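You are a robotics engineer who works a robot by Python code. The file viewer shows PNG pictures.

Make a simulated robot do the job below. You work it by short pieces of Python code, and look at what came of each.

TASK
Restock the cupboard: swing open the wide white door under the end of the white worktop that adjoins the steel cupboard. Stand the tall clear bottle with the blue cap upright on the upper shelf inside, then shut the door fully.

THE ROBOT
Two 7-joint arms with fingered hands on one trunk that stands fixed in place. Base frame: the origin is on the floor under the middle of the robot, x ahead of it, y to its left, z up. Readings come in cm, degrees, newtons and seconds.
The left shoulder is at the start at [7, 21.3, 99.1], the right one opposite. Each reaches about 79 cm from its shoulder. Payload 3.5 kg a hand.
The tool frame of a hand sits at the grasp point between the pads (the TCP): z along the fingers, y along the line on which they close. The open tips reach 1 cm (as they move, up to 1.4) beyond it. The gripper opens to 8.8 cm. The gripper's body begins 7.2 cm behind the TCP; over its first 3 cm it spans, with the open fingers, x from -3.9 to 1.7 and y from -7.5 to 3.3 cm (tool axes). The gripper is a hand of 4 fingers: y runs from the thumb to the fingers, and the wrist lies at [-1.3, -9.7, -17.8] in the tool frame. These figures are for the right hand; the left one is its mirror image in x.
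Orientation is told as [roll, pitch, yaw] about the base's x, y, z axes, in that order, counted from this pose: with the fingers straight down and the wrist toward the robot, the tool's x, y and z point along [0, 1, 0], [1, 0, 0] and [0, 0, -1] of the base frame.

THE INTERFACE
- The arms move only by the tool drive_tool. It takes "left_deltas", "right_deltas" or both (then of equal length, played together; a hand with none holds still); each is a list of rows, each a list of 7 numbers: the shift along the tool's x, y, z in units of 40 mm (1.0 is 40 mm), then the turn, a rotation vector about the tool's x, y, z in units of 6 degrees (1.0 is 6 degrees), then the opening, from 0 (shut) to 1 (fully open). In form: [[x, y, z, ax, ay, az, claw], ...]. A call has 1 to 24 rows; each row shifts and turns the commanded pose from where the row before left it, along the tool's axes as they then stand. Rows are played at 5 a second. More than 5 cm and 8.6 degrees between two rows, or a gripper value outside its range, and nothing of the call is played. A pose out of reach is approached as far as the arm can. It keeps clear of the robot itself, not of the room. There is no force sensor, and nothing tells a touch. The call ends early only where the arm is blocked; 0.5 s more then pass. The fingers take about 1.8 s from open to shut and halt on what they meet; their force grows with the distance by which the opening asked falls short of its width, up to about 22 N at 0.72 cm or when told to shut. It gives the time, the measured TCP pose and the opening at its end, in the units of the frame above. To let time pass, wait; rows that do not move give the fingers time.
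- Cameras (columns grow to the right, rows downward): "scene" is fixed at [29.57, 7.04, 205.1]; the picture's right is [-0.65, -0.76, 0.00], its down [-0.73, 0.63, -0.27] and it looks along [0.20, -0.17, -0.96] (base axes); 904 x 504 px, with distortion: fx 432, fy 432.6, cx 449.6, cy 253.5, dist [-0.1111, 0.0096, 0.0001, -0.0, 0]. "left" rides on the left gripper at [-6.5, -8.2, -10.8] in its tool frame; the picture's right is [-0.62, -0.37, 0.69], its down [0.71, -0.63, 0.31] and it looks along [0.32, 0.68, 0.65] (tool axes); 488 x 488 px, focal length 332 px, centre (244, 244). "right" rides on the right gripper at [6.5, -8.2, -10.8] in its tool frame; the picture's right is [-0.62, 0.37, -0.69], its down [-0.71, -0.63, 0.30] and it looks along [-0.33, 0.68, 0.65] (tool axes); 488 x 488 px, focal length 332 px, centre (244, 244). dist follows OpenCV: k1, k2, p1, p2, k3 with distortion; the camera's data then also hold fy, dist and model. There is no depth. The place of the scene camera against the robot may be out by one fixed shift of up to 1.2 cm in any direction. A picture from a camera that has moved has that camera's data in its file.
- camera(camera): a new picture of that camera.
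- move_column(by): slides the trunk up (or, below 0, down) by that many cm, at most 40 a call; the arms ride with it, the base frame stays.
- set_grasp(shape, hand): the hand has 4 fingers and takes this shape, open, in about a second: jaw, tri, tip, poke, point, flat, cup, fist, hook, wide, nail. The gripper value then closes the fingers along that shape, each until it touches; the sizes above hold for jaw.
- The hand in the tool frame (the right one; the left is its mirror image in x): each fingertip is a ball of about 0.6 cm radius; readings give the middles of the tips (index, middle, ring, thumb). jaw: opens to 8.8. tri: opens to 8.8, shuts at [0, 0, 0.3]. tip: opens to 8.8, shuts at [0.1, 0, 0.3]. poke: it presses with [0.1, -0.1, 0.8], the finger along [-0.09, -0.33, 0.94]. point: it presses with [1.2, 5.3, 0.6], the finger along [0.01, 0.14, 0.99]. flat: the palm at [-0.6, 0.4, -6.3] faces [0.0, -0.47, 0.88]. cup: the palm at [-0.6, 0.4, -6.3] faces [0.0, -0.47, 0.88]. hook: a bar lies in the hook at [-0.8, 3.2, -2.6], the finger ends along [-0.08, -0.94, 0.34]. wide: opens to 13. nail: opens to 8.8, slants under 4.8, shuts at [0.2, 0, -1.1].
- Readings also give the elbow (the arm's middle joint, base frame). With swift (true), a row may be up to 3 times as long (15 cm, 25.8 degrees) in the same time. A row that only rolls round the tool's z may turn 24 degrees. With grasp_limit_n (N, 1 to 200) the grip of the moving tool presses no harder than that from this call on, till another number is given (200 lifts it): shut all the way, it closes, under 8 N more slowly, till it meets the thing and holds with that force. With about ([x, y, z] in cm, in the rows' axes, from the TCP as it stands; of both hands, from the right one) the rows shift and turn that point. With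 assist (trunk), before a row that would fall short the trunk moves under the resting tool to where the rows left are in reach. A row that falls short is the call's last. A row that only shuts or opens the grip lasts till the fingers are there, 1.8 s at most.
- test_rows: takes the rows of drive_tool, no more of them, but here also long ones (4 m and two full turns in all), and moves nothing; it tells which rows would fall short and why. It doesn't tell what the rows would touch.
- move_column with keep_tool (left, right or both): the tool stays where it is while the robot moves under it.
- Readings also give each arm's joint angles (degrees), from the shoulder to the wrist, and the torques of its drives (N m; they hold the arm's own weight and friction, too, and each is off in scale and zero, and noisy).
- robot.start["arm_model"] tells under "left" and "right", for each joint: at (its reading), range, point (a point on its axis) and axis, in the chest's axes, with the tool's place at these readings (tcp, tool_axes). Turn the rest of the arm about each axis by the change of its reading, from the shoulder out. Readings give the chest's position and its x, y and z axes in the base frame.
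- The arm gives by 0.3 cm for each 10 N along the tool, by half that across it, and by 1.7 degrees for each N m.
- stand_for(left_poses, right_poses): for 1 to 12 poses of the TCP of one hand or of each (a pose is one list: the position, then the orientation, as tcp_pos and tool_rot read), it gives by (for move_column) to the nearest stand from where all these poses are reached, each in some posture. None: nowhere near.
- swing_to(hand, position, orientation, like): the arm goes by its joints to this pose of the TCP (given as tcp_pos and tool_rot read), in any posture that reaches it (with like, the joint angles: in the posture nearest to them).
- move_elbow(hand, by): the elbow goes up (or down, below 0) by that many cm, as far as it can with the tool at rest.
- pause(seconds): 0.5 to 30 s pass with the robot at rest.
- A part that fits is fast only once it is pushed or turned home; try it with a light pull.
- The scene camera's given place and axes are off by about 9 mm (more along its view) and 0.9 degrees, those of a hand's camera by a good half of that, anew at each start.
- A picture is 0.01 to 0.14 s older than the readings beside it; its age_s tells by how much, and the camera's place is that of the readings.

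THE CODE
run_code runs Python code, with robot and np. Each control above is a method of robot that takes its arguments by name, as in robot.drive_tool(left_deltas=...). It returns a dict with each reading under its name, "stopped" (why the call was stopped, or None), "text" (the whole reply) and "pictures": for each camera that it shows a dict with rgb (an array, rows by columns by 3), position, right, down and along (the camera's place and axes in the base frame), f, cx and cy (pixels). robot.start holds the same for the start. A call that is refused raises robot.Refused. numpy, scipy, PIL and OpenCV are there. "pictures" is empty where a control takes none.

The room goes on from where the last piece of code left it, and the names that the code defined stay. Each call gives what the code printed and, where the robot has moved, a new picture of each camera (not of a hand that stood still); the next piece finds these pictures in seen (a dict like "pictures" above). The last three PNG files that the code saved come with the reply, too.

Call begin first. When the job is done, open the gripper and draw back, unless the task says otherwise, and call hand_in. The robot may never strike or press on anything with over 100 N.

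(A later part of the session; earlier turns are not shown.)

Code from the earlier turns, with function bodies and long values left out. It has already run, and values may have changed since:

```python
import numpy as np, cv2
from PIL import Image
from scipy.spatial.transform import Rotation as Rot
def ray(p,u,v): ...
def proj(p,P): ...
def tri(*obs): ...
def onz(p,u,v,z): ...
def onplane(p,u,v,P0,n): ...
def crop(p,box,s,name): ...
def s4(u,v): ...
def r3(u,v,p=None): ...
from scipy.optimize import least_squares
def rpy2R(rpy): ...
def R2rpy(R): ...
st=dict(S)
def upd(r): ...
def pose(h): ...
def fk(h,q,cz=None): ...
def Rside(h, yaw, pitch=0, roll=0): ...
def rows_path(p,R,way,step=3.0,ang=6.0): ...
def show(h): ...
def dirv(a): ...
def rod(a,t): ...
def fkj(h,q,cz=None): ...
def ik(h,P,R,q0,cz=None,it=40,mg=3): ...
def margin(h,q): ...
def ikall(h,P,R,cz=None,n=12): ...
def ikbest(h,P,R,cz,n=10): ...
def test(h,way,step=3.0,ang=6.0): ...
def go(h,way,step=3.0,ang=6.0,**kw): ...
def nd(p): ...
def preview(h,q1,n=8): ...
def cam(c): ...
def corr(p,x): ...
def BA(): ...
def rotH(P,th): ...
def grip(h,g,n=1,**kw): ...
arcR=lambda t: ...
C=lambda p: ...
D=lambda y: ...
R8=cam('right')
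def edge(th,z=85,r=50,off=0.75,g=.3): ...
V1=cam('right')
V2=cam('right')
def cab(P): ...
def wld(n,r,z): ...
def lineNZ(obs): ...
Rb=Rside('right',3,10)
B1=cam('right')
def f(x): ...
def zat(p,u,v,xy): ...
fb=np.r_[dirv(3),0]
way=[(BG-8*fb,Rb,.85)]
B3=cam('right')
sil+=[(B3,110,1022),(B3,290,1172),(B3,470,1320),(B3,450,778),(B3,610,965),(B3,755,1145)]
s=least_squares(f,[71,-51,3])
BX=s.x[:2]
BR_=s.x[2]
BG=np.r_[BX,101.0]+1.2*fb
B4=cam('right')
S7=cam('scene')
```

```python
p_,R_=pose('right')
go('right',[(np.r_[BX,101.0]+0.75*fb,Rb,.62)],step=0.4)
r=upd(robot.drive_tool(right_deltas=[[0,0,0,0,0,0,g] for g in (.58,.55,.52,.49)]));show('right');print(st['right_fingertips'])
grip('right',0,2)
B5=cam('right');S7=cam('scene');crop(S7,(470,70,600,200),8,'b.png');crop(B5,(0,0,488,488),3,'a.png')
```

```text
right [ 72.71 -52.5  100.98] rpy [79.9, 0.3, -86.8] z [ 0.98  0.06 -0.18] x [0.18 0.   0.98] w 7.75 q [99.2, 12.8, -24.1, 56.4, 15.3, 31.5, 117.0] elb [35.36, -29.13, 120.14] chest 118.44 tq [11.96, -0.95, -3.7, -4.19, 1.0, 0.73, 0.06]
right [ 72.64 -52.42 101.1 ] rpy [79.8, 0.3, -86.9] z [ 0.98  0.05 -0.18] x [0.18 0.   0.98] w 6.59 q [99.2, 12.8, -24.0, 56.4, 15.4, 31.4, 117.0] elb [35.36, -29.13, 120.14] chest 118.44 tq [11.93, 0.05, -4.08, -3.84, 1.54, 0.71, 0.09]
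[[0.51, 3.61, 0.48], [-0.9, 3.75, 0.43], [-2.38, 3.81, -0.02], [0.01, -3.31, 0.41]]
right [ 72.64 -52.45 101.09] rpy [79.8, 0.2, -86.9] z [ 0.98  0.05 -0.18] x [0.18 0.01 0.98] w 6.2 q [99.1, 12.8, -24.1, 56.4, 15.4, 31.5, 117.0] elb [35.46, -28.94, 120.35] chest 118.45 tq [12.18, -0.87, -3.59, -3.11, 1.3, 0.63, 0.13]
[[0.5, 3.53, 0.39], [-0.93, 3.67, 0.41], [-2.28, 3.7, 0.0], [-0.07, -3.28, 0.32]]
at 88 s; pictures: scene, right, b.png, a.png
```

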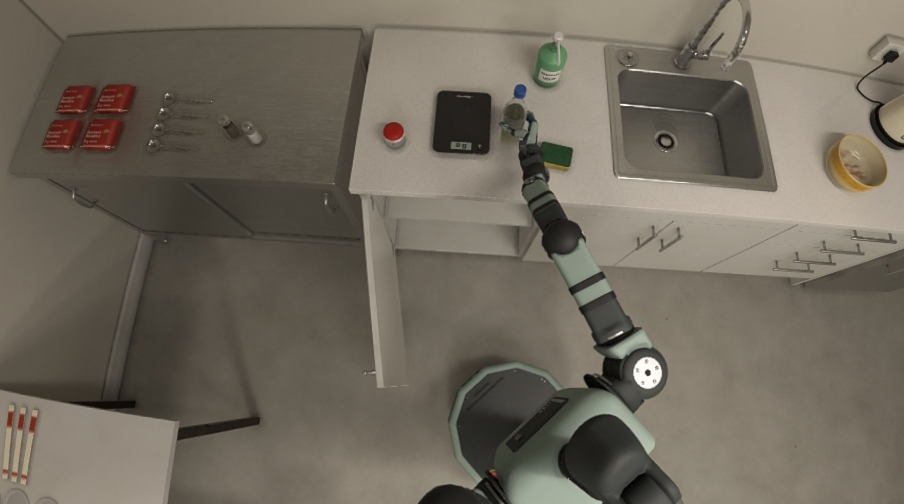

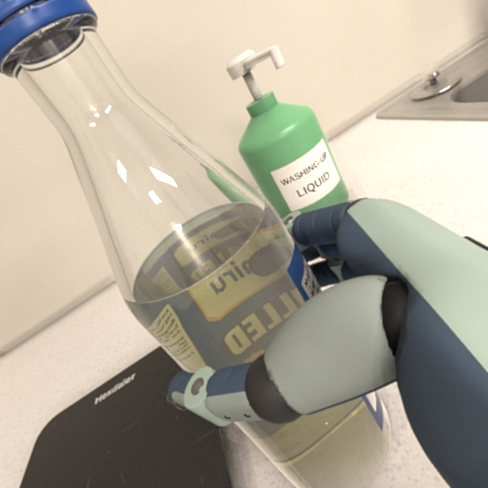

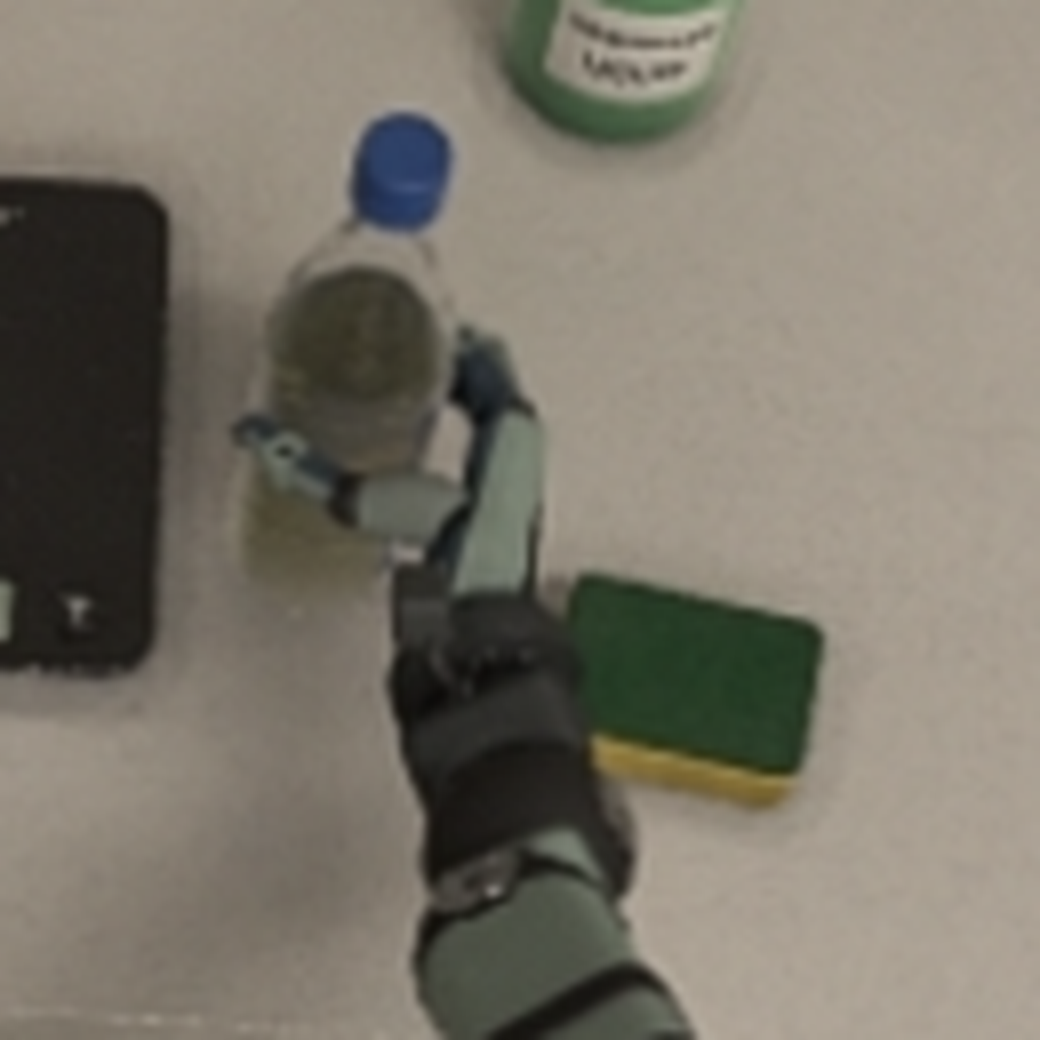

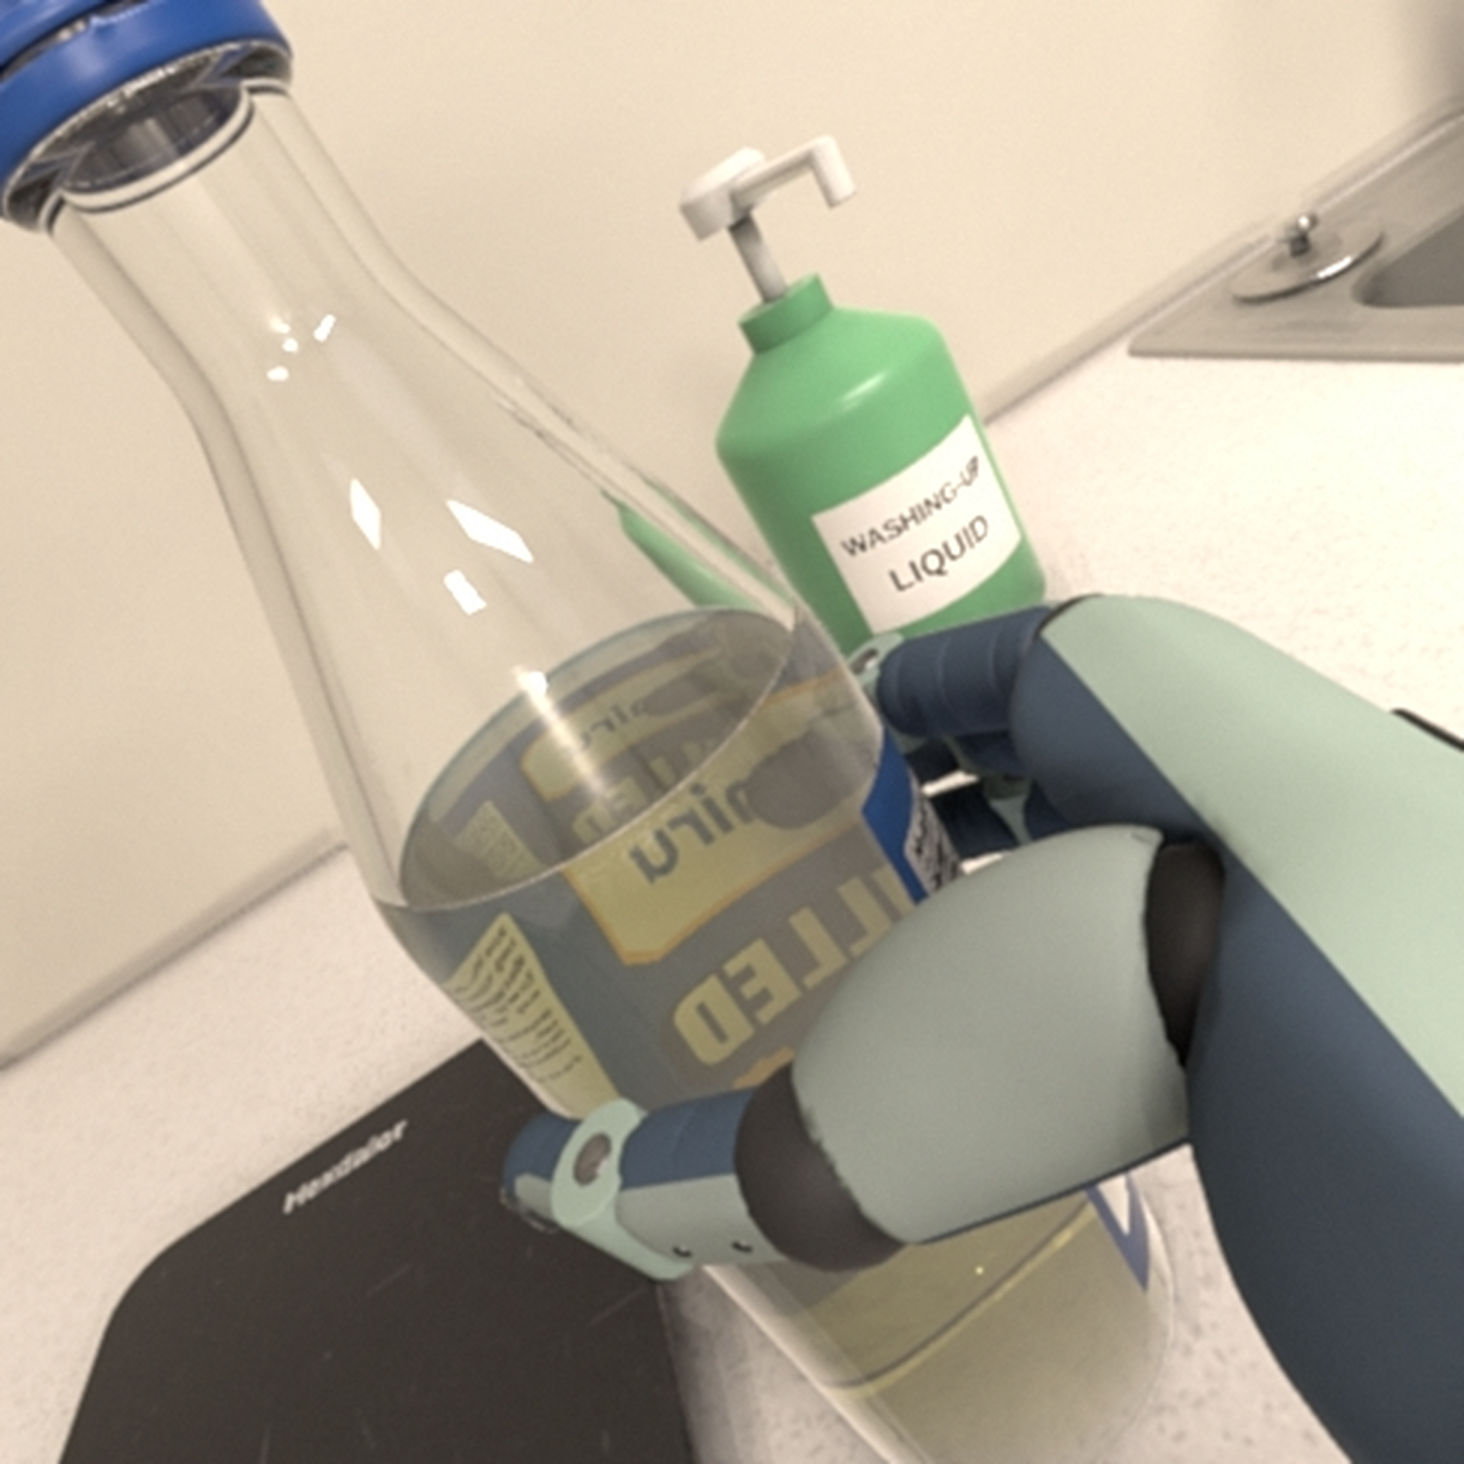

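```python
PG,RG=pose('right')
go('right',[(PG+[0,0,0.8],RG,0),(PG+[0,0,2.5],RG,0)],step=0.4)
B6=cam('right');upd(robot.pause(seconds=2));B7=cam('right');show('right');print(st['right_fingertips'])
Image.fromarray(np.hstack([B5['rgb'],B6['rgb'],B7['rgb']])).resize((488*3*4//3,488*4//3),Image.LANCZOS).save('a.png')
```

```text
right [ 72.65 -52.56 103.39] rpy [80.0, 0.2, -86.8] z [ 0.98  0.06 -0.17] x [0.17 0.01 0.98] w 6.3 q [103.7, 12.1, -25.1, 60.6, 14.2, 31.7, 115.9] elb [34.92, -28.48, 122.56] chest 118.47 tq [15.75, -1.98, -5.26, -6.51, 2.16, 2.41, 0.23]
right [ 72.66 -52.57 103.38] rpy [80.0, 0.2, -86.8] z [ 0.98  0.06 -0.17] x [0.17 0.01 0.98] w 6.22 q [103.7, 12.1, -25.1, 60.5, 14.2, 31.7, 115.9] elb [34.92, -28.48, 122.56] chest 118.47 tq [15.78, -1.89, -5.24, -6.56, 2.14, 2.51, 0.25]
[[0.37, 3.61, 0.41], [-0.9, 3.69, 0.31], [-2.38, 3.73, -0.05], [-0.14, -3.3, 0.33]]
at 93 s; pictures: scene, right, a.png
```

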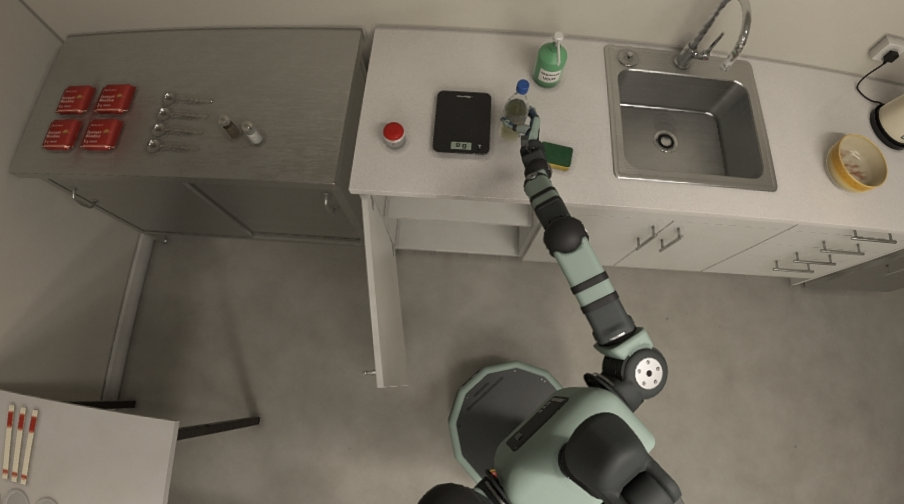

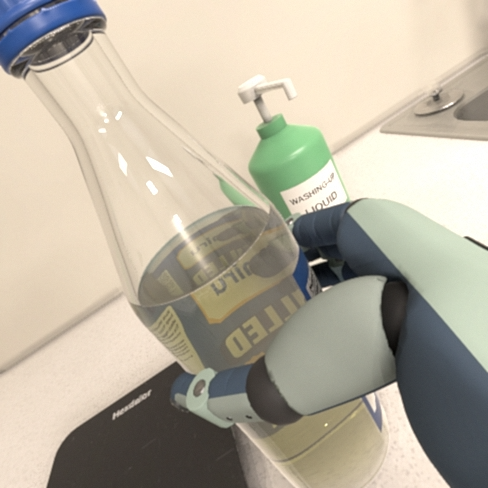

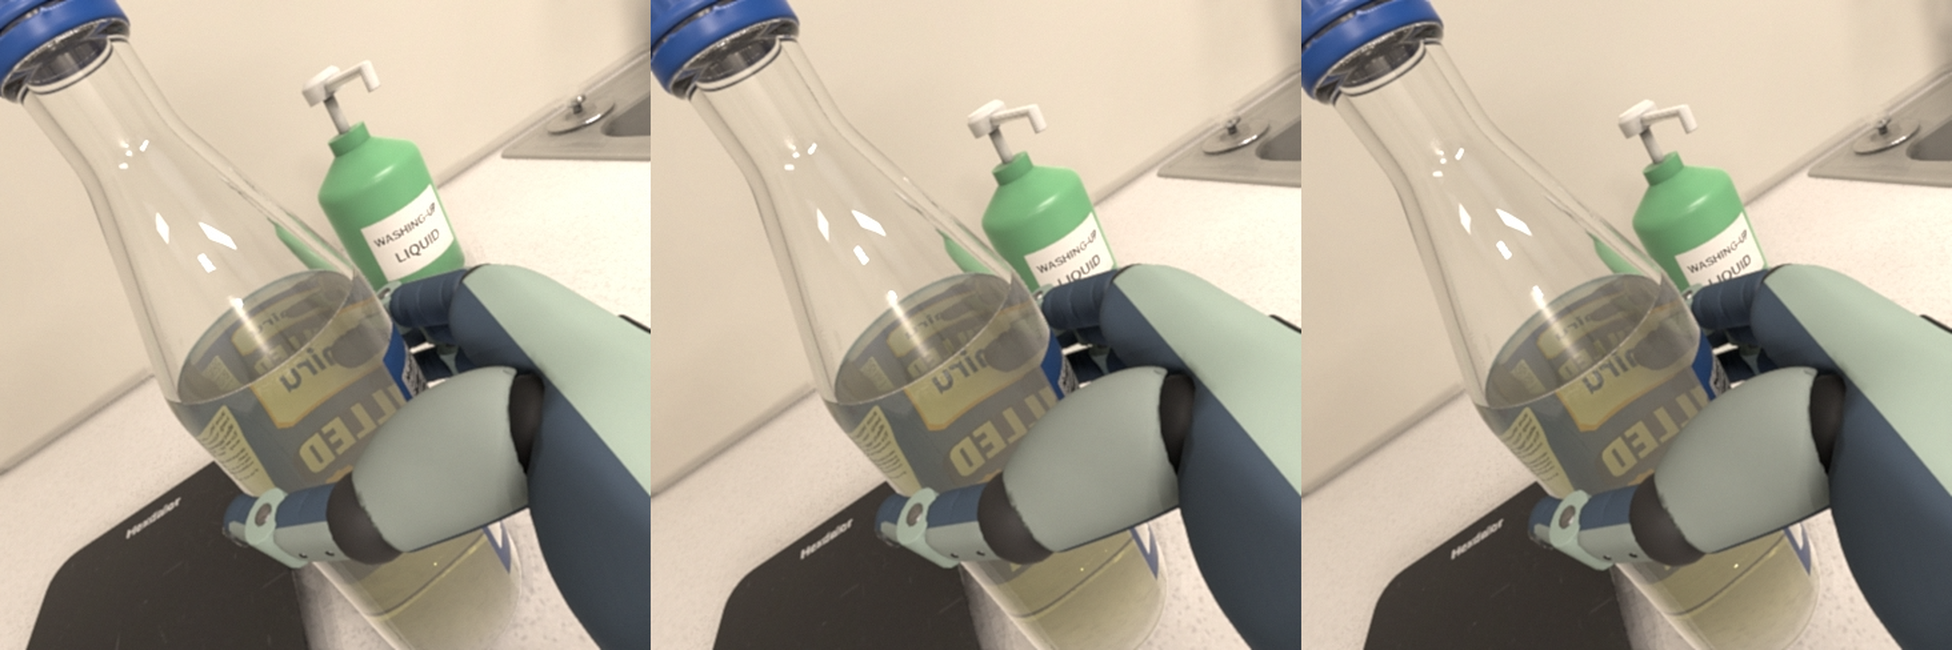

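```python
def yawR(R,a): return Rot.from_euler('z',a,degrees=True).as_matrix()@R
print(cab(PG))
way=[(PG+[0,0,5],RG,0),(wld(75,-15,106),yawR(RG,3),0),(wld(60,-16,104.5),yawR(RG,10),0)]
print([w[0] for w in way])
test('right',way)
```

```text
[ 88.53 -13.81 101.09]
[array([ 72.64, -52.45, 106.09]), array([ 63.86, -42.09, 106.  ]), array([ 53.9 , -30.83, 104.5 ])]
every row is in reach
right fingertips at the last pose, as now bent (base frame): [[55.3, -34.1, 104.9], [54.9, -34.3, 103.5], [54.4, -34.4, 102.2], [53.5, -27.4, 104.4]]
at 93 s; pictures: scene
```

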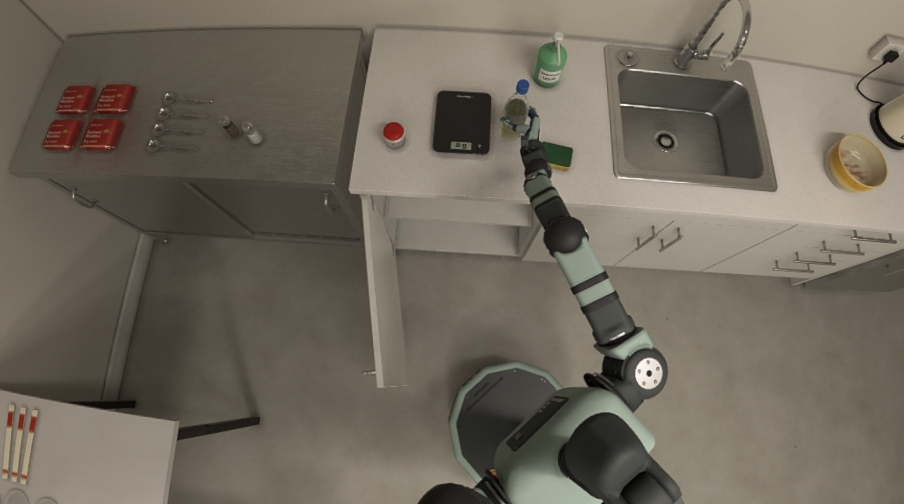

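```python
way[-1]=(wld(59,-16,104.5),yawR(RG,12),0)
test('right',way)
go('right',way,step=1.4);print(cab(pose('right')[0]),st['right_fingertips'])
```

```text
every row is in reach
right fingertips at the last pose, as now bent (base frame): [[54.7, -33.3, 104.9], [54.4, -33.5, 103.5], [53.8, -33.7, 102.2], [52.7, -26.7, 104.4]]
right [ 53.46 -29.89 104.49] rpy [79.6, 0.3, -75.3] z [ 0.95  0.25 -0.18] x [0.18 0.04 0.98] w 6.39 q [126.0, 51.9, 24.1, 132.3, 12.8, 86.9, 47.5] elb [24.03, -43.97, 127.02] chest 118.1 tq [10.15, -3.9, 6.96, -1.2, -1.05, 2.2, 0.29]
[ 59.02 -16.36 104.49] [[0.32, 3.49, 0.32], [-0.9, 3.69, 0.31], [-2.36, 3.68, 0.02], [0.08, -3.34, 0.25]]
at 100 s; pictures: scene, right
```

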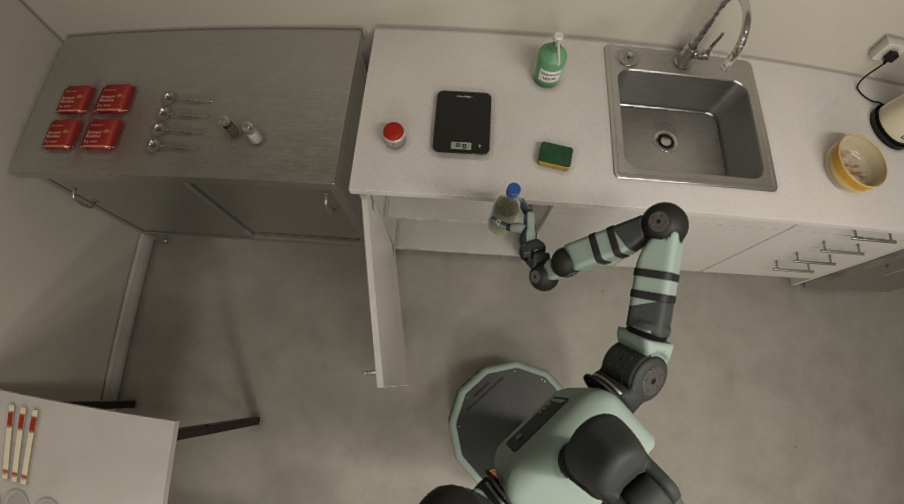

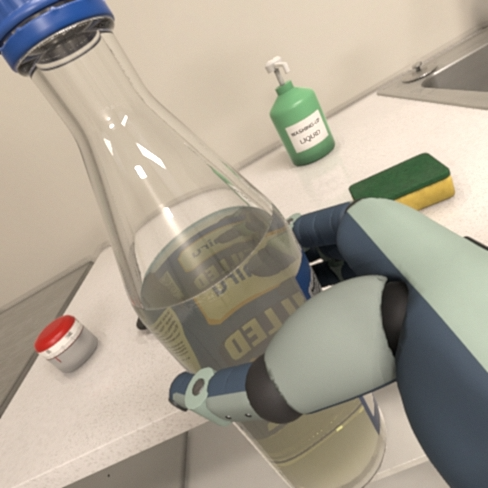

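```python
r=upd(robot.move_column(by=-19));show('right');print(r['stopped']);B8=cam('right')
assert not r['stopped']
r=upd(robot.move_column(by=-19));show('right');show('left');print(r['stopped']);B9=cam('right')
crop(B8,(0,0,488,488),2,'a.png');crop(B9,(0,0,488,488),3,'b.png')
```

```text
right [ 53.35 -29.86  85.53] rpy [79.6, 0.3, -75.3] z [ 0.95  0.25 -0.18] x [0.18 0.04 0.98] w 6.21 q [126.1, 50.3, 22.2, 132.0, 10.8, 87.2, 47.9] elb [24.56, -43.34, 108.74] chest 99.37 tq [9.59, -3.76, 7.25, -1.31, -1.0, 2.46, 0.3]
None
right [ 53.26 -29.99  66.47] rpy [79.6, 0.3, -75.3] z [ 0.95  0.25 -0.18] x [0.18 0.04 0.98] w 6.18 q [125.9, 50.4, 22.6, 132.0, 11.6, 87.3, 48.4] elb [24.62, -43.12, 89.76] chest 80.52 tq [9.66, -3.23, 7.24, -1.27, -1.1, 2.44, 0.27]
left [31.73 48.06 89.05] rpy [-0.1, -0.1, 29.7] z [ 0. -0. -1.] x [-0.5   0.87 -0.  ] w 8.79 q [160.5, -9.8, -92.1, 105.5, -67.1, -33.3, 5.4] elb [16.58, 18.98, 108.18] chest 80.52 tq [5.06, -5.56, -1.88, -3.92, 0.29, 0.65, 0.08]
None
at 106 s; pictures: scene, right, left, a.png, b.png
```

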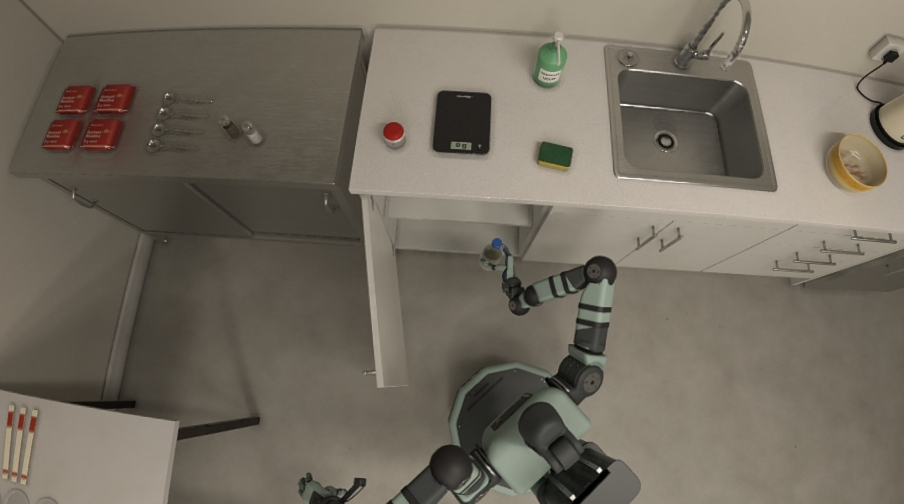

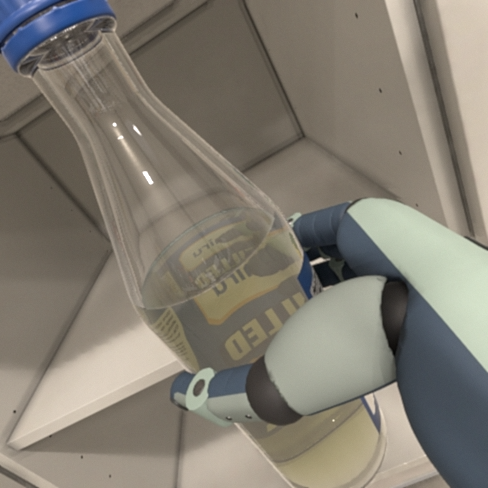

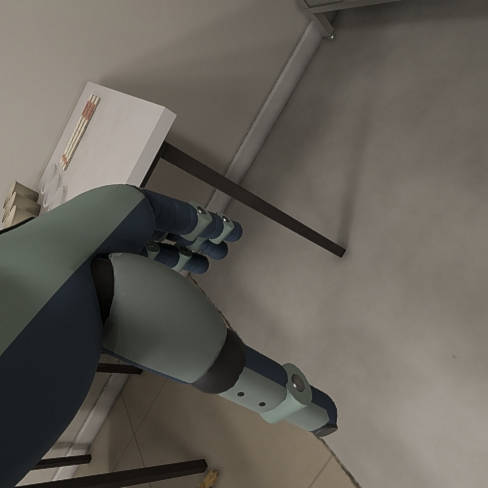

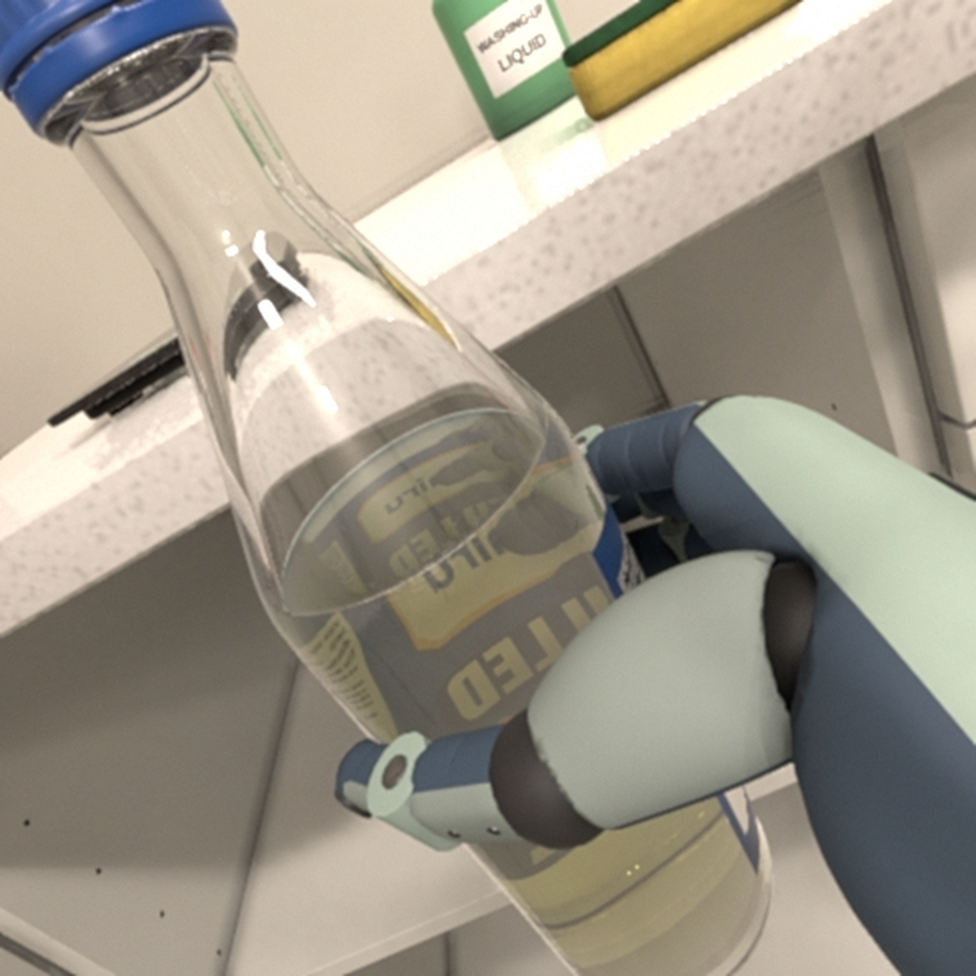

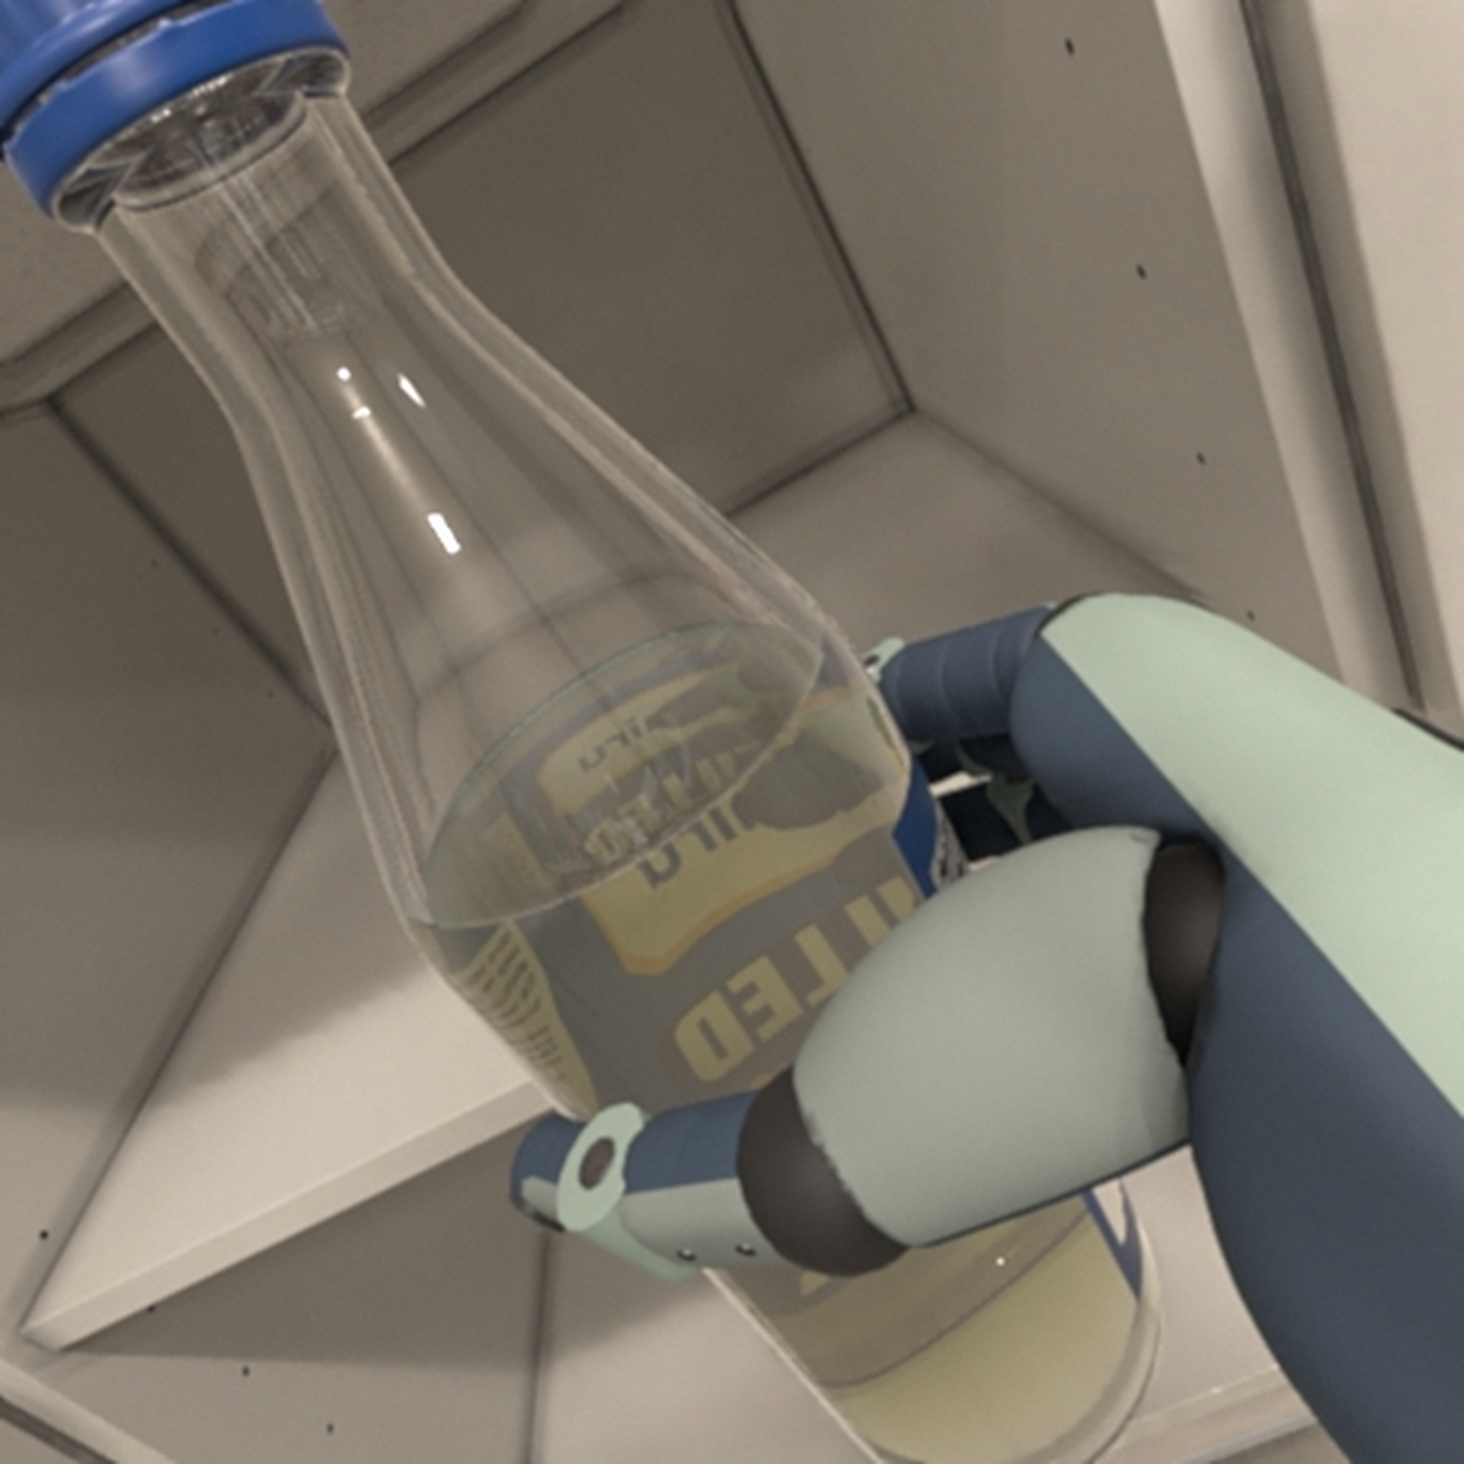

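```python
print('shelf',lineNZ([r3(228,33,C(V1)),r3(540,533,C(V1)),r3(800,972,C(V1)),r3(676,0,C(V2)),r3(1005,612,C(V2)),r3(390,768,C(R8)),r3(1130,1222,C(B1)),r3(600,1415,C(B1)),r3(27,1327,C(B9)),r3(525,1080,C(B9)),r3(1215,1390,C(B9))]))
print('shelf back',lineNZ([r3(770,78,C(V1)),r3(1045,597,C(V1)),r3(1022,0,C(V2)),r3(1292,547,C(V2)),r3(912,410,C(B9)),r3(335,750,C(B9))]))
def fitb(p,body,neck,z0,rn=None,x0=None):
    # axis: point at height z0 and slopes; body and neck outline points
    def f(x):
        P=np.r_[x[:2],z0];a=np.r_[x[2:4],1];a/=np.linalg.norm(a);r=[]
        for pts,rad in((body,BR_),(neck,rn if rn else x[4])):
            for u,v in pts:
                o,d=ray(*r3(u,v,C(p)));m=np.cross(d,a);m/=np.linalg.norm(m);r.append(abs((P-o)@m)-rad)
        r.append((x[4]-1.3)*1e-3);return r
    s=least_squares(f,np.r_[x0,0,0,1.3]);print('xy',s.x[:2],'tilt deg',np.degrees(s.x[2:4]),'rn',s.x[4],np.round(s.fun,2));return s.x
x=fitb(B4,[(440,1003),(660,1225),(890,1462),(925,745),(985,875),(1185,1232)],[(55,238),(165,378),(295,95),(385,240)],101,None,BX)
RN=x[4]
fitb(B5,[(430,980),(545,1100),(705,1268),(890,1460),(895,738),(960,870),(1150,1215)],[(60,245),(165,378),(292,105),(372,245)],101,RN,BX)
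fitb(B9,[(455,995),(565,1110),(705,1268),(875,1455),(915,752),(968,865),(1140,1225)],[(103,243),(205,378),(350,108),(432,250)],66.4,RN,pose('right')[0][:2])
RP=yawR(RG,0)
way=[(wld(70,-16.5,66.3),yawR(RG,7),0),(wld(88,-17,66),RP,0),(wld(88,-17,62.5),RP,0)]
test('right',way)
```

```text
shelf (array([69.62, 56.34]), array([  0.86,   1.23,   1.04,  -1.4 ,  -1.37,   2.69,   3.58,   3.96,   0.65,   0.64, -12.21]))
shelf back (array([129.29,  52.03]), array([-0.03, -0.01, -0.17,  0.1 ,  0.28, -0.17]))
xy [ 71.8  -52.32] tilt deg [-0.75  0.83] rn 1.1940837442266239 [-0.01 -0.02  0.01  0.06 -0.06  0.01 -0.01  0.02  0.02 -0.03 -0.  ]
xy [ 71.86 -52.76] tilt deg [-0.86  0.63] rn 1.3 [-0.03 -0.02  0.    0.02  0.05 -0.03 -0.01  0.01  0.02  0.04 -0.06  0.  ]
xy [ 52.31 -30.37] tilt deg [-3.5  0. ] rn 1.3 [-0.02 -0.05 -0.    0.03  0.   -0.01  0.    0.03  0.03  0.03  0.01  0.  ]
every row is in reach
right fingertips at the last pose, as now bent (base frame): [[75.4, -53.1, 62.9], [75.1, -53.4, 61.6], [74.5, -53.4, 60.2], [74.8, -46.4, 62.4]]
at 106 s; pictures: scene
```

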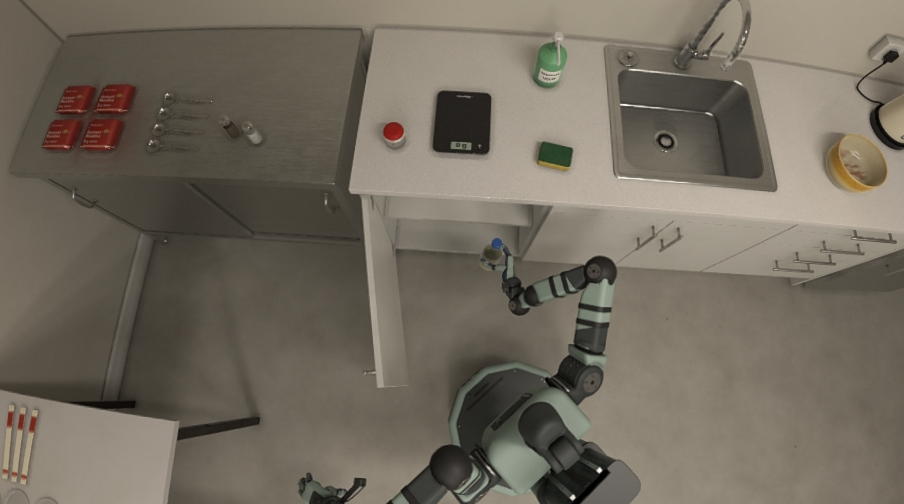

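```python
print('shelf',lineNZ([r3(228,33,C(V1)),r3(540,533,C(V1)),r3(800,972,C(V1)),r3(676,0,C(V2)),r3(1005,612,C(V2)),r3(390,768,C(R8)),r3(1130,1222,C(B1)),r3(600,1415,C(B1)),r3(27,1327,C(B9)),r3(525,1080,C(B9))]))
RP=Rside('right',3,12.9)
way=[(wld(70,-16.5,66.3),Rside('right',10,12.9),0),(wld(88,-17,65.5),RP,0)]
test('right',way)
go('right',way[:1],step=1.3);print(cab(pose('right')[0]))
```

```text
shelf (array([75.4 , 52.22]), array([-0.34,  0.09, -0.13, -0.05, -0.01, -0.42,  0.  ,  0.42,  0.23,  0.21]))
every row is in reach
right fingertips at the last pose, as now bent (base frame): [[75.4, -53.1, 65.9], [75.0, -53.3, 64.6], [74.4, -53.4, 63.3], [74.8, -46.3, 65.4]]
right [ 61.34 -37.5   66.21] rpy [76.8, -0.1, -79.7] z [ 0.96  0.17 -0.23] x [0.22 0.04 0.97] w 6.14 q [123.9, 52.2, 25.8, 110.9, 12.8, 68.6, 44.6] elb [24.38, -43.79, 88.37] chest 80.23 tq [11.78, -3.99, 8.52, -2.26, -1.54, 2.4, 0.26]
[ 69.98 -16.49  66.21]
at 108 s; pictures: scene, right
```

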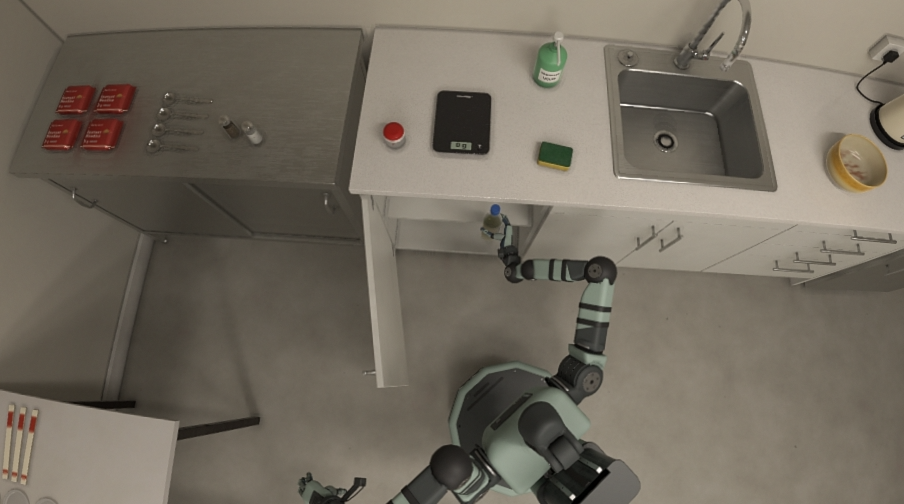

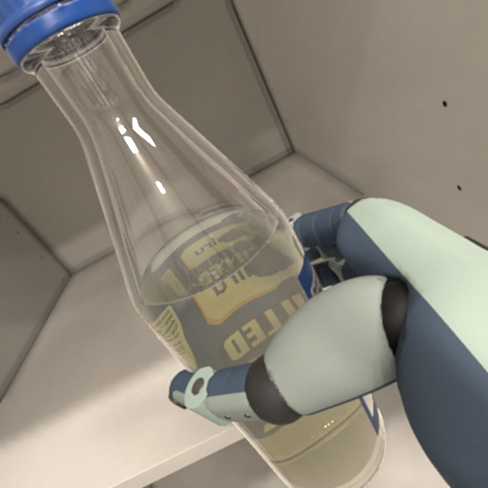

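```python
go('right',way[1:],step=1.3);print(cab(pose('right')[0]),cab(st['right_elbow']),st['right_fingertips'])
B10=cam('right');crop(B10,(0,0,488,488),3,'a.png')
```

```text
right [ 74.74 -49.72  65.71] rpy [77.3, 0.2, -87.0] z [ 0.97  0.05 -0.22] x [0.22 0.01 0.98] w 6.32 q [103.8, 38.4, 33.0, 57.4, 12.9, 37.9, 50.6] elb [31.11, -38.38, 83.27] chest 79.75 tq [14.98, -2.54, 5.29, -5.46, -2.15, 2.33, 0.24]
[ 88.1  -17.23  65.71] [49.11  5.4  83.27] [[0.41, 3.49, 0.38], [-0.9, 3.69, 0.31], [-2.25, 3.63, -0.03], [-0.02, -3.25, 0.24]]
at 112 s; pictures: scene, right, a.png
```

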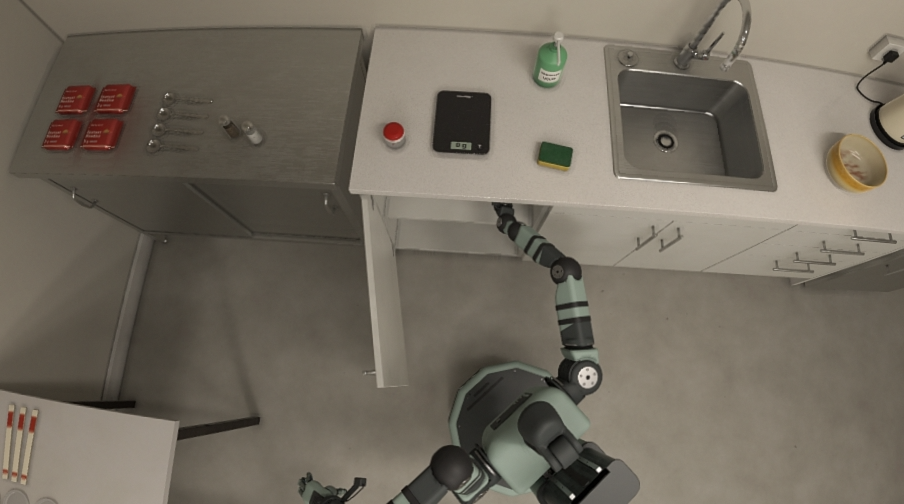

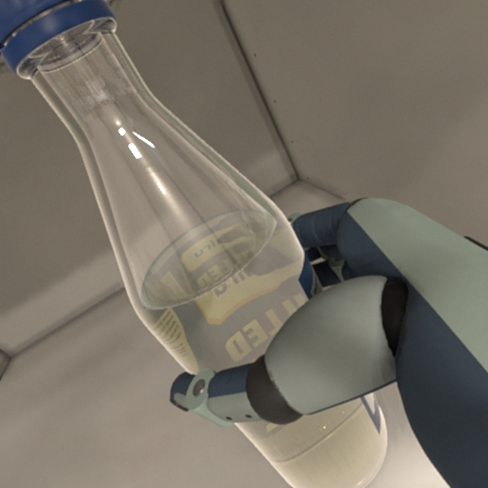

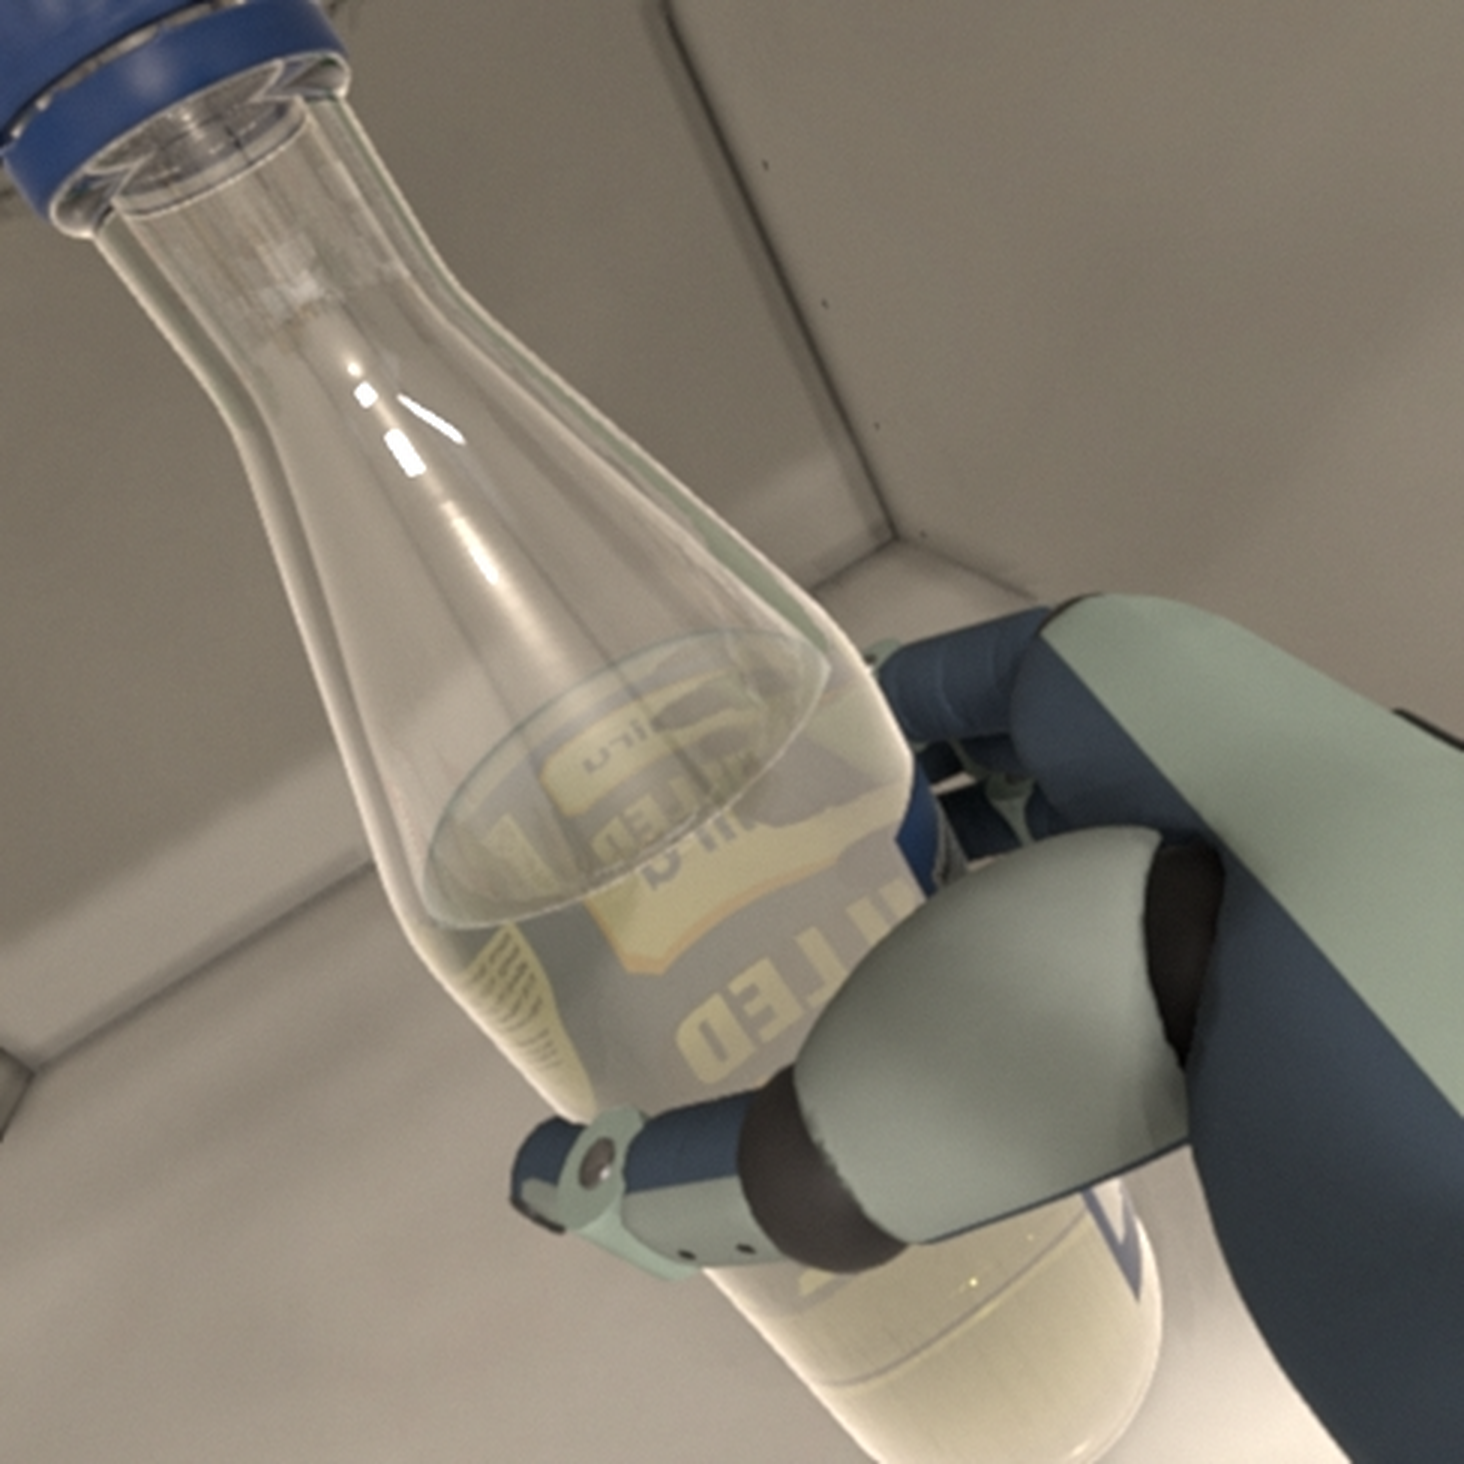

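```python
fitb(B10,[(453,995),(565,1112),(705,1268),(877,1455),(917,755),(968,865),(1142,1225)],[(100,245),(203,380),(350,108),(432,250)],65.7,RN,pose('right')[0][:2])
p_,R_=pose('right')
go('right',[(np.r_[p_[:2],63.5],R_,0)],step=0.6)
def nudge(h,d,g):
    R=pose(h)[1];return upd(robot.drive_tool(**{h+'_deltas':[[*map(float,R.T@np.array(d)/4),0,0,0,g]]}))
for i in range(7):
    r=nudge('right',[0,0,-0.25],0)
    tq=st['right_joint torques'];print(st['right_tcp_pos'],st['right_tool_rot'],tq,r['stopped'])
    if tq[5]<1.1 or r['stopped']:break
```

```text
xy [ 73.61 -50.05] tilt deg [-1.2   1.24] rn 1.3 [-0.02 -0.05  0.    0.03 -0.   -0.02  0.01  0.04  0.04  0.04  0.01  0.  ]
right [ 74.69 -49.68  63.39] rpy [77.3, 0.2, -86.9] z [ 0.97  0.05 -0.22] x [0.22 0.01 0.98] w 6.1 q [100.4, 37.7, 32.8, 55.6, 11.1, 38.6, 51.4] elb [31.29, -38.04, 82.04] chest 79.75 tq [15.23, -2.03, 4.82, -5.72, -2.05, 2.57, 0.29]
[74.7, -49.79, 63.19] [77.3, 0.2, -86.9] [14.96, -1.88, 4.87, -5.72, -1.88, 2.33, 0.25] None
[74.57, -49.87, 63.12] [77.3, 0.2, -87.0] [15.3, -1.26, 4.49, -5.37, -2.03, 2.47, 0.25] None
[74.68, -49.75, 62.79] [77.3, 0.2, -86.9] [15.17, -1.72, 4.68, -5.54, -1.81, 2.59, 0.28] None
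[74.6, -49.58, 62.75] [77.3, 0.2, -86.9] [14.06, -1.62, 4.01, -4.62, -1.33, 2.08, 0.21] None
[74.6, -49.67, 62.61] [77.5, 0.0, -86.9] [11.64, -1.36, 2.71, -2.98, -0.42, 0.72, 0.15] None
at 117 s; pictures: scene, right
```

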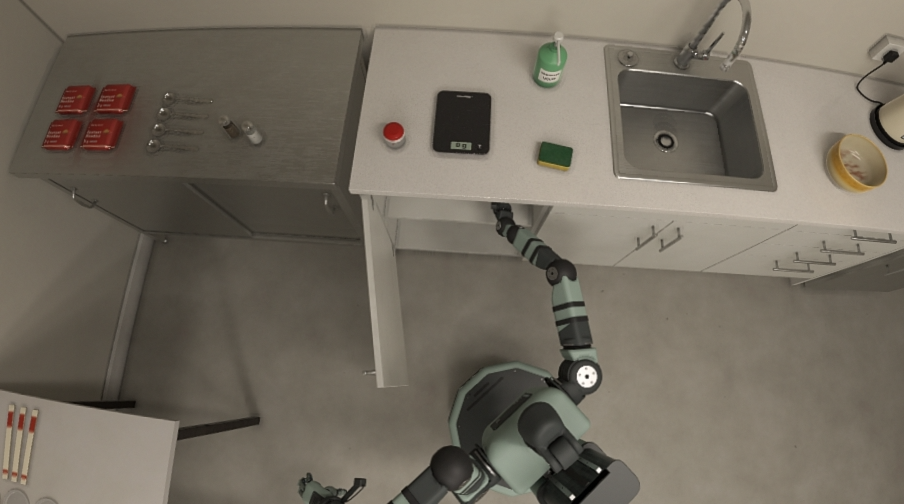

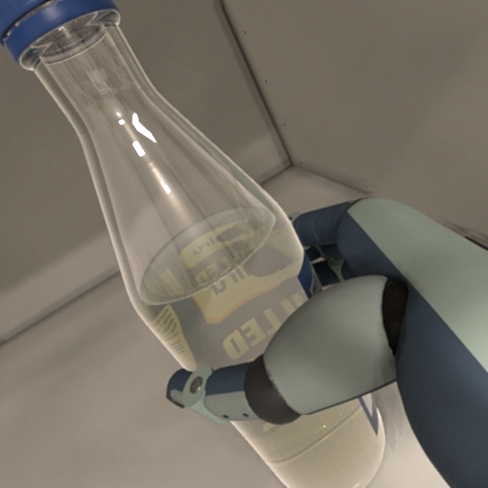

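```python
r=upd(robot.drive_tool(right_deltas=[[0,0,0,0,0,0,g] for g in (.46,.5,.53,.56,.6,.65,.7,.76,.82,.88)]));show('right');print(st['right_fingertips'])
upd(robot.pause(seconds=1))
```

```text
right [ 74.55 -49.59  62.24] rpy [77.2, 0.0, -86.8] z [ 0.97  0.05 -0.22] x [0.22 0.01 0.98] w 10.84 q [98.0, 36.9, 32.8, 53.6, 10.1, 38.6, 51.9] elb [31.67, -37.65, 81.06] chest 79.74 tq [11.67, -1.45, 2.93, -3.7, -0.76, 0.91, 0.11]
[[0.52, 6.13, -0.42], [-0.89, 6.43, -0.46], [-2.31, 6.29, -0.75], [-0.02, -6.39, -0.7]]
at 127 s; pictures: scene, right
```

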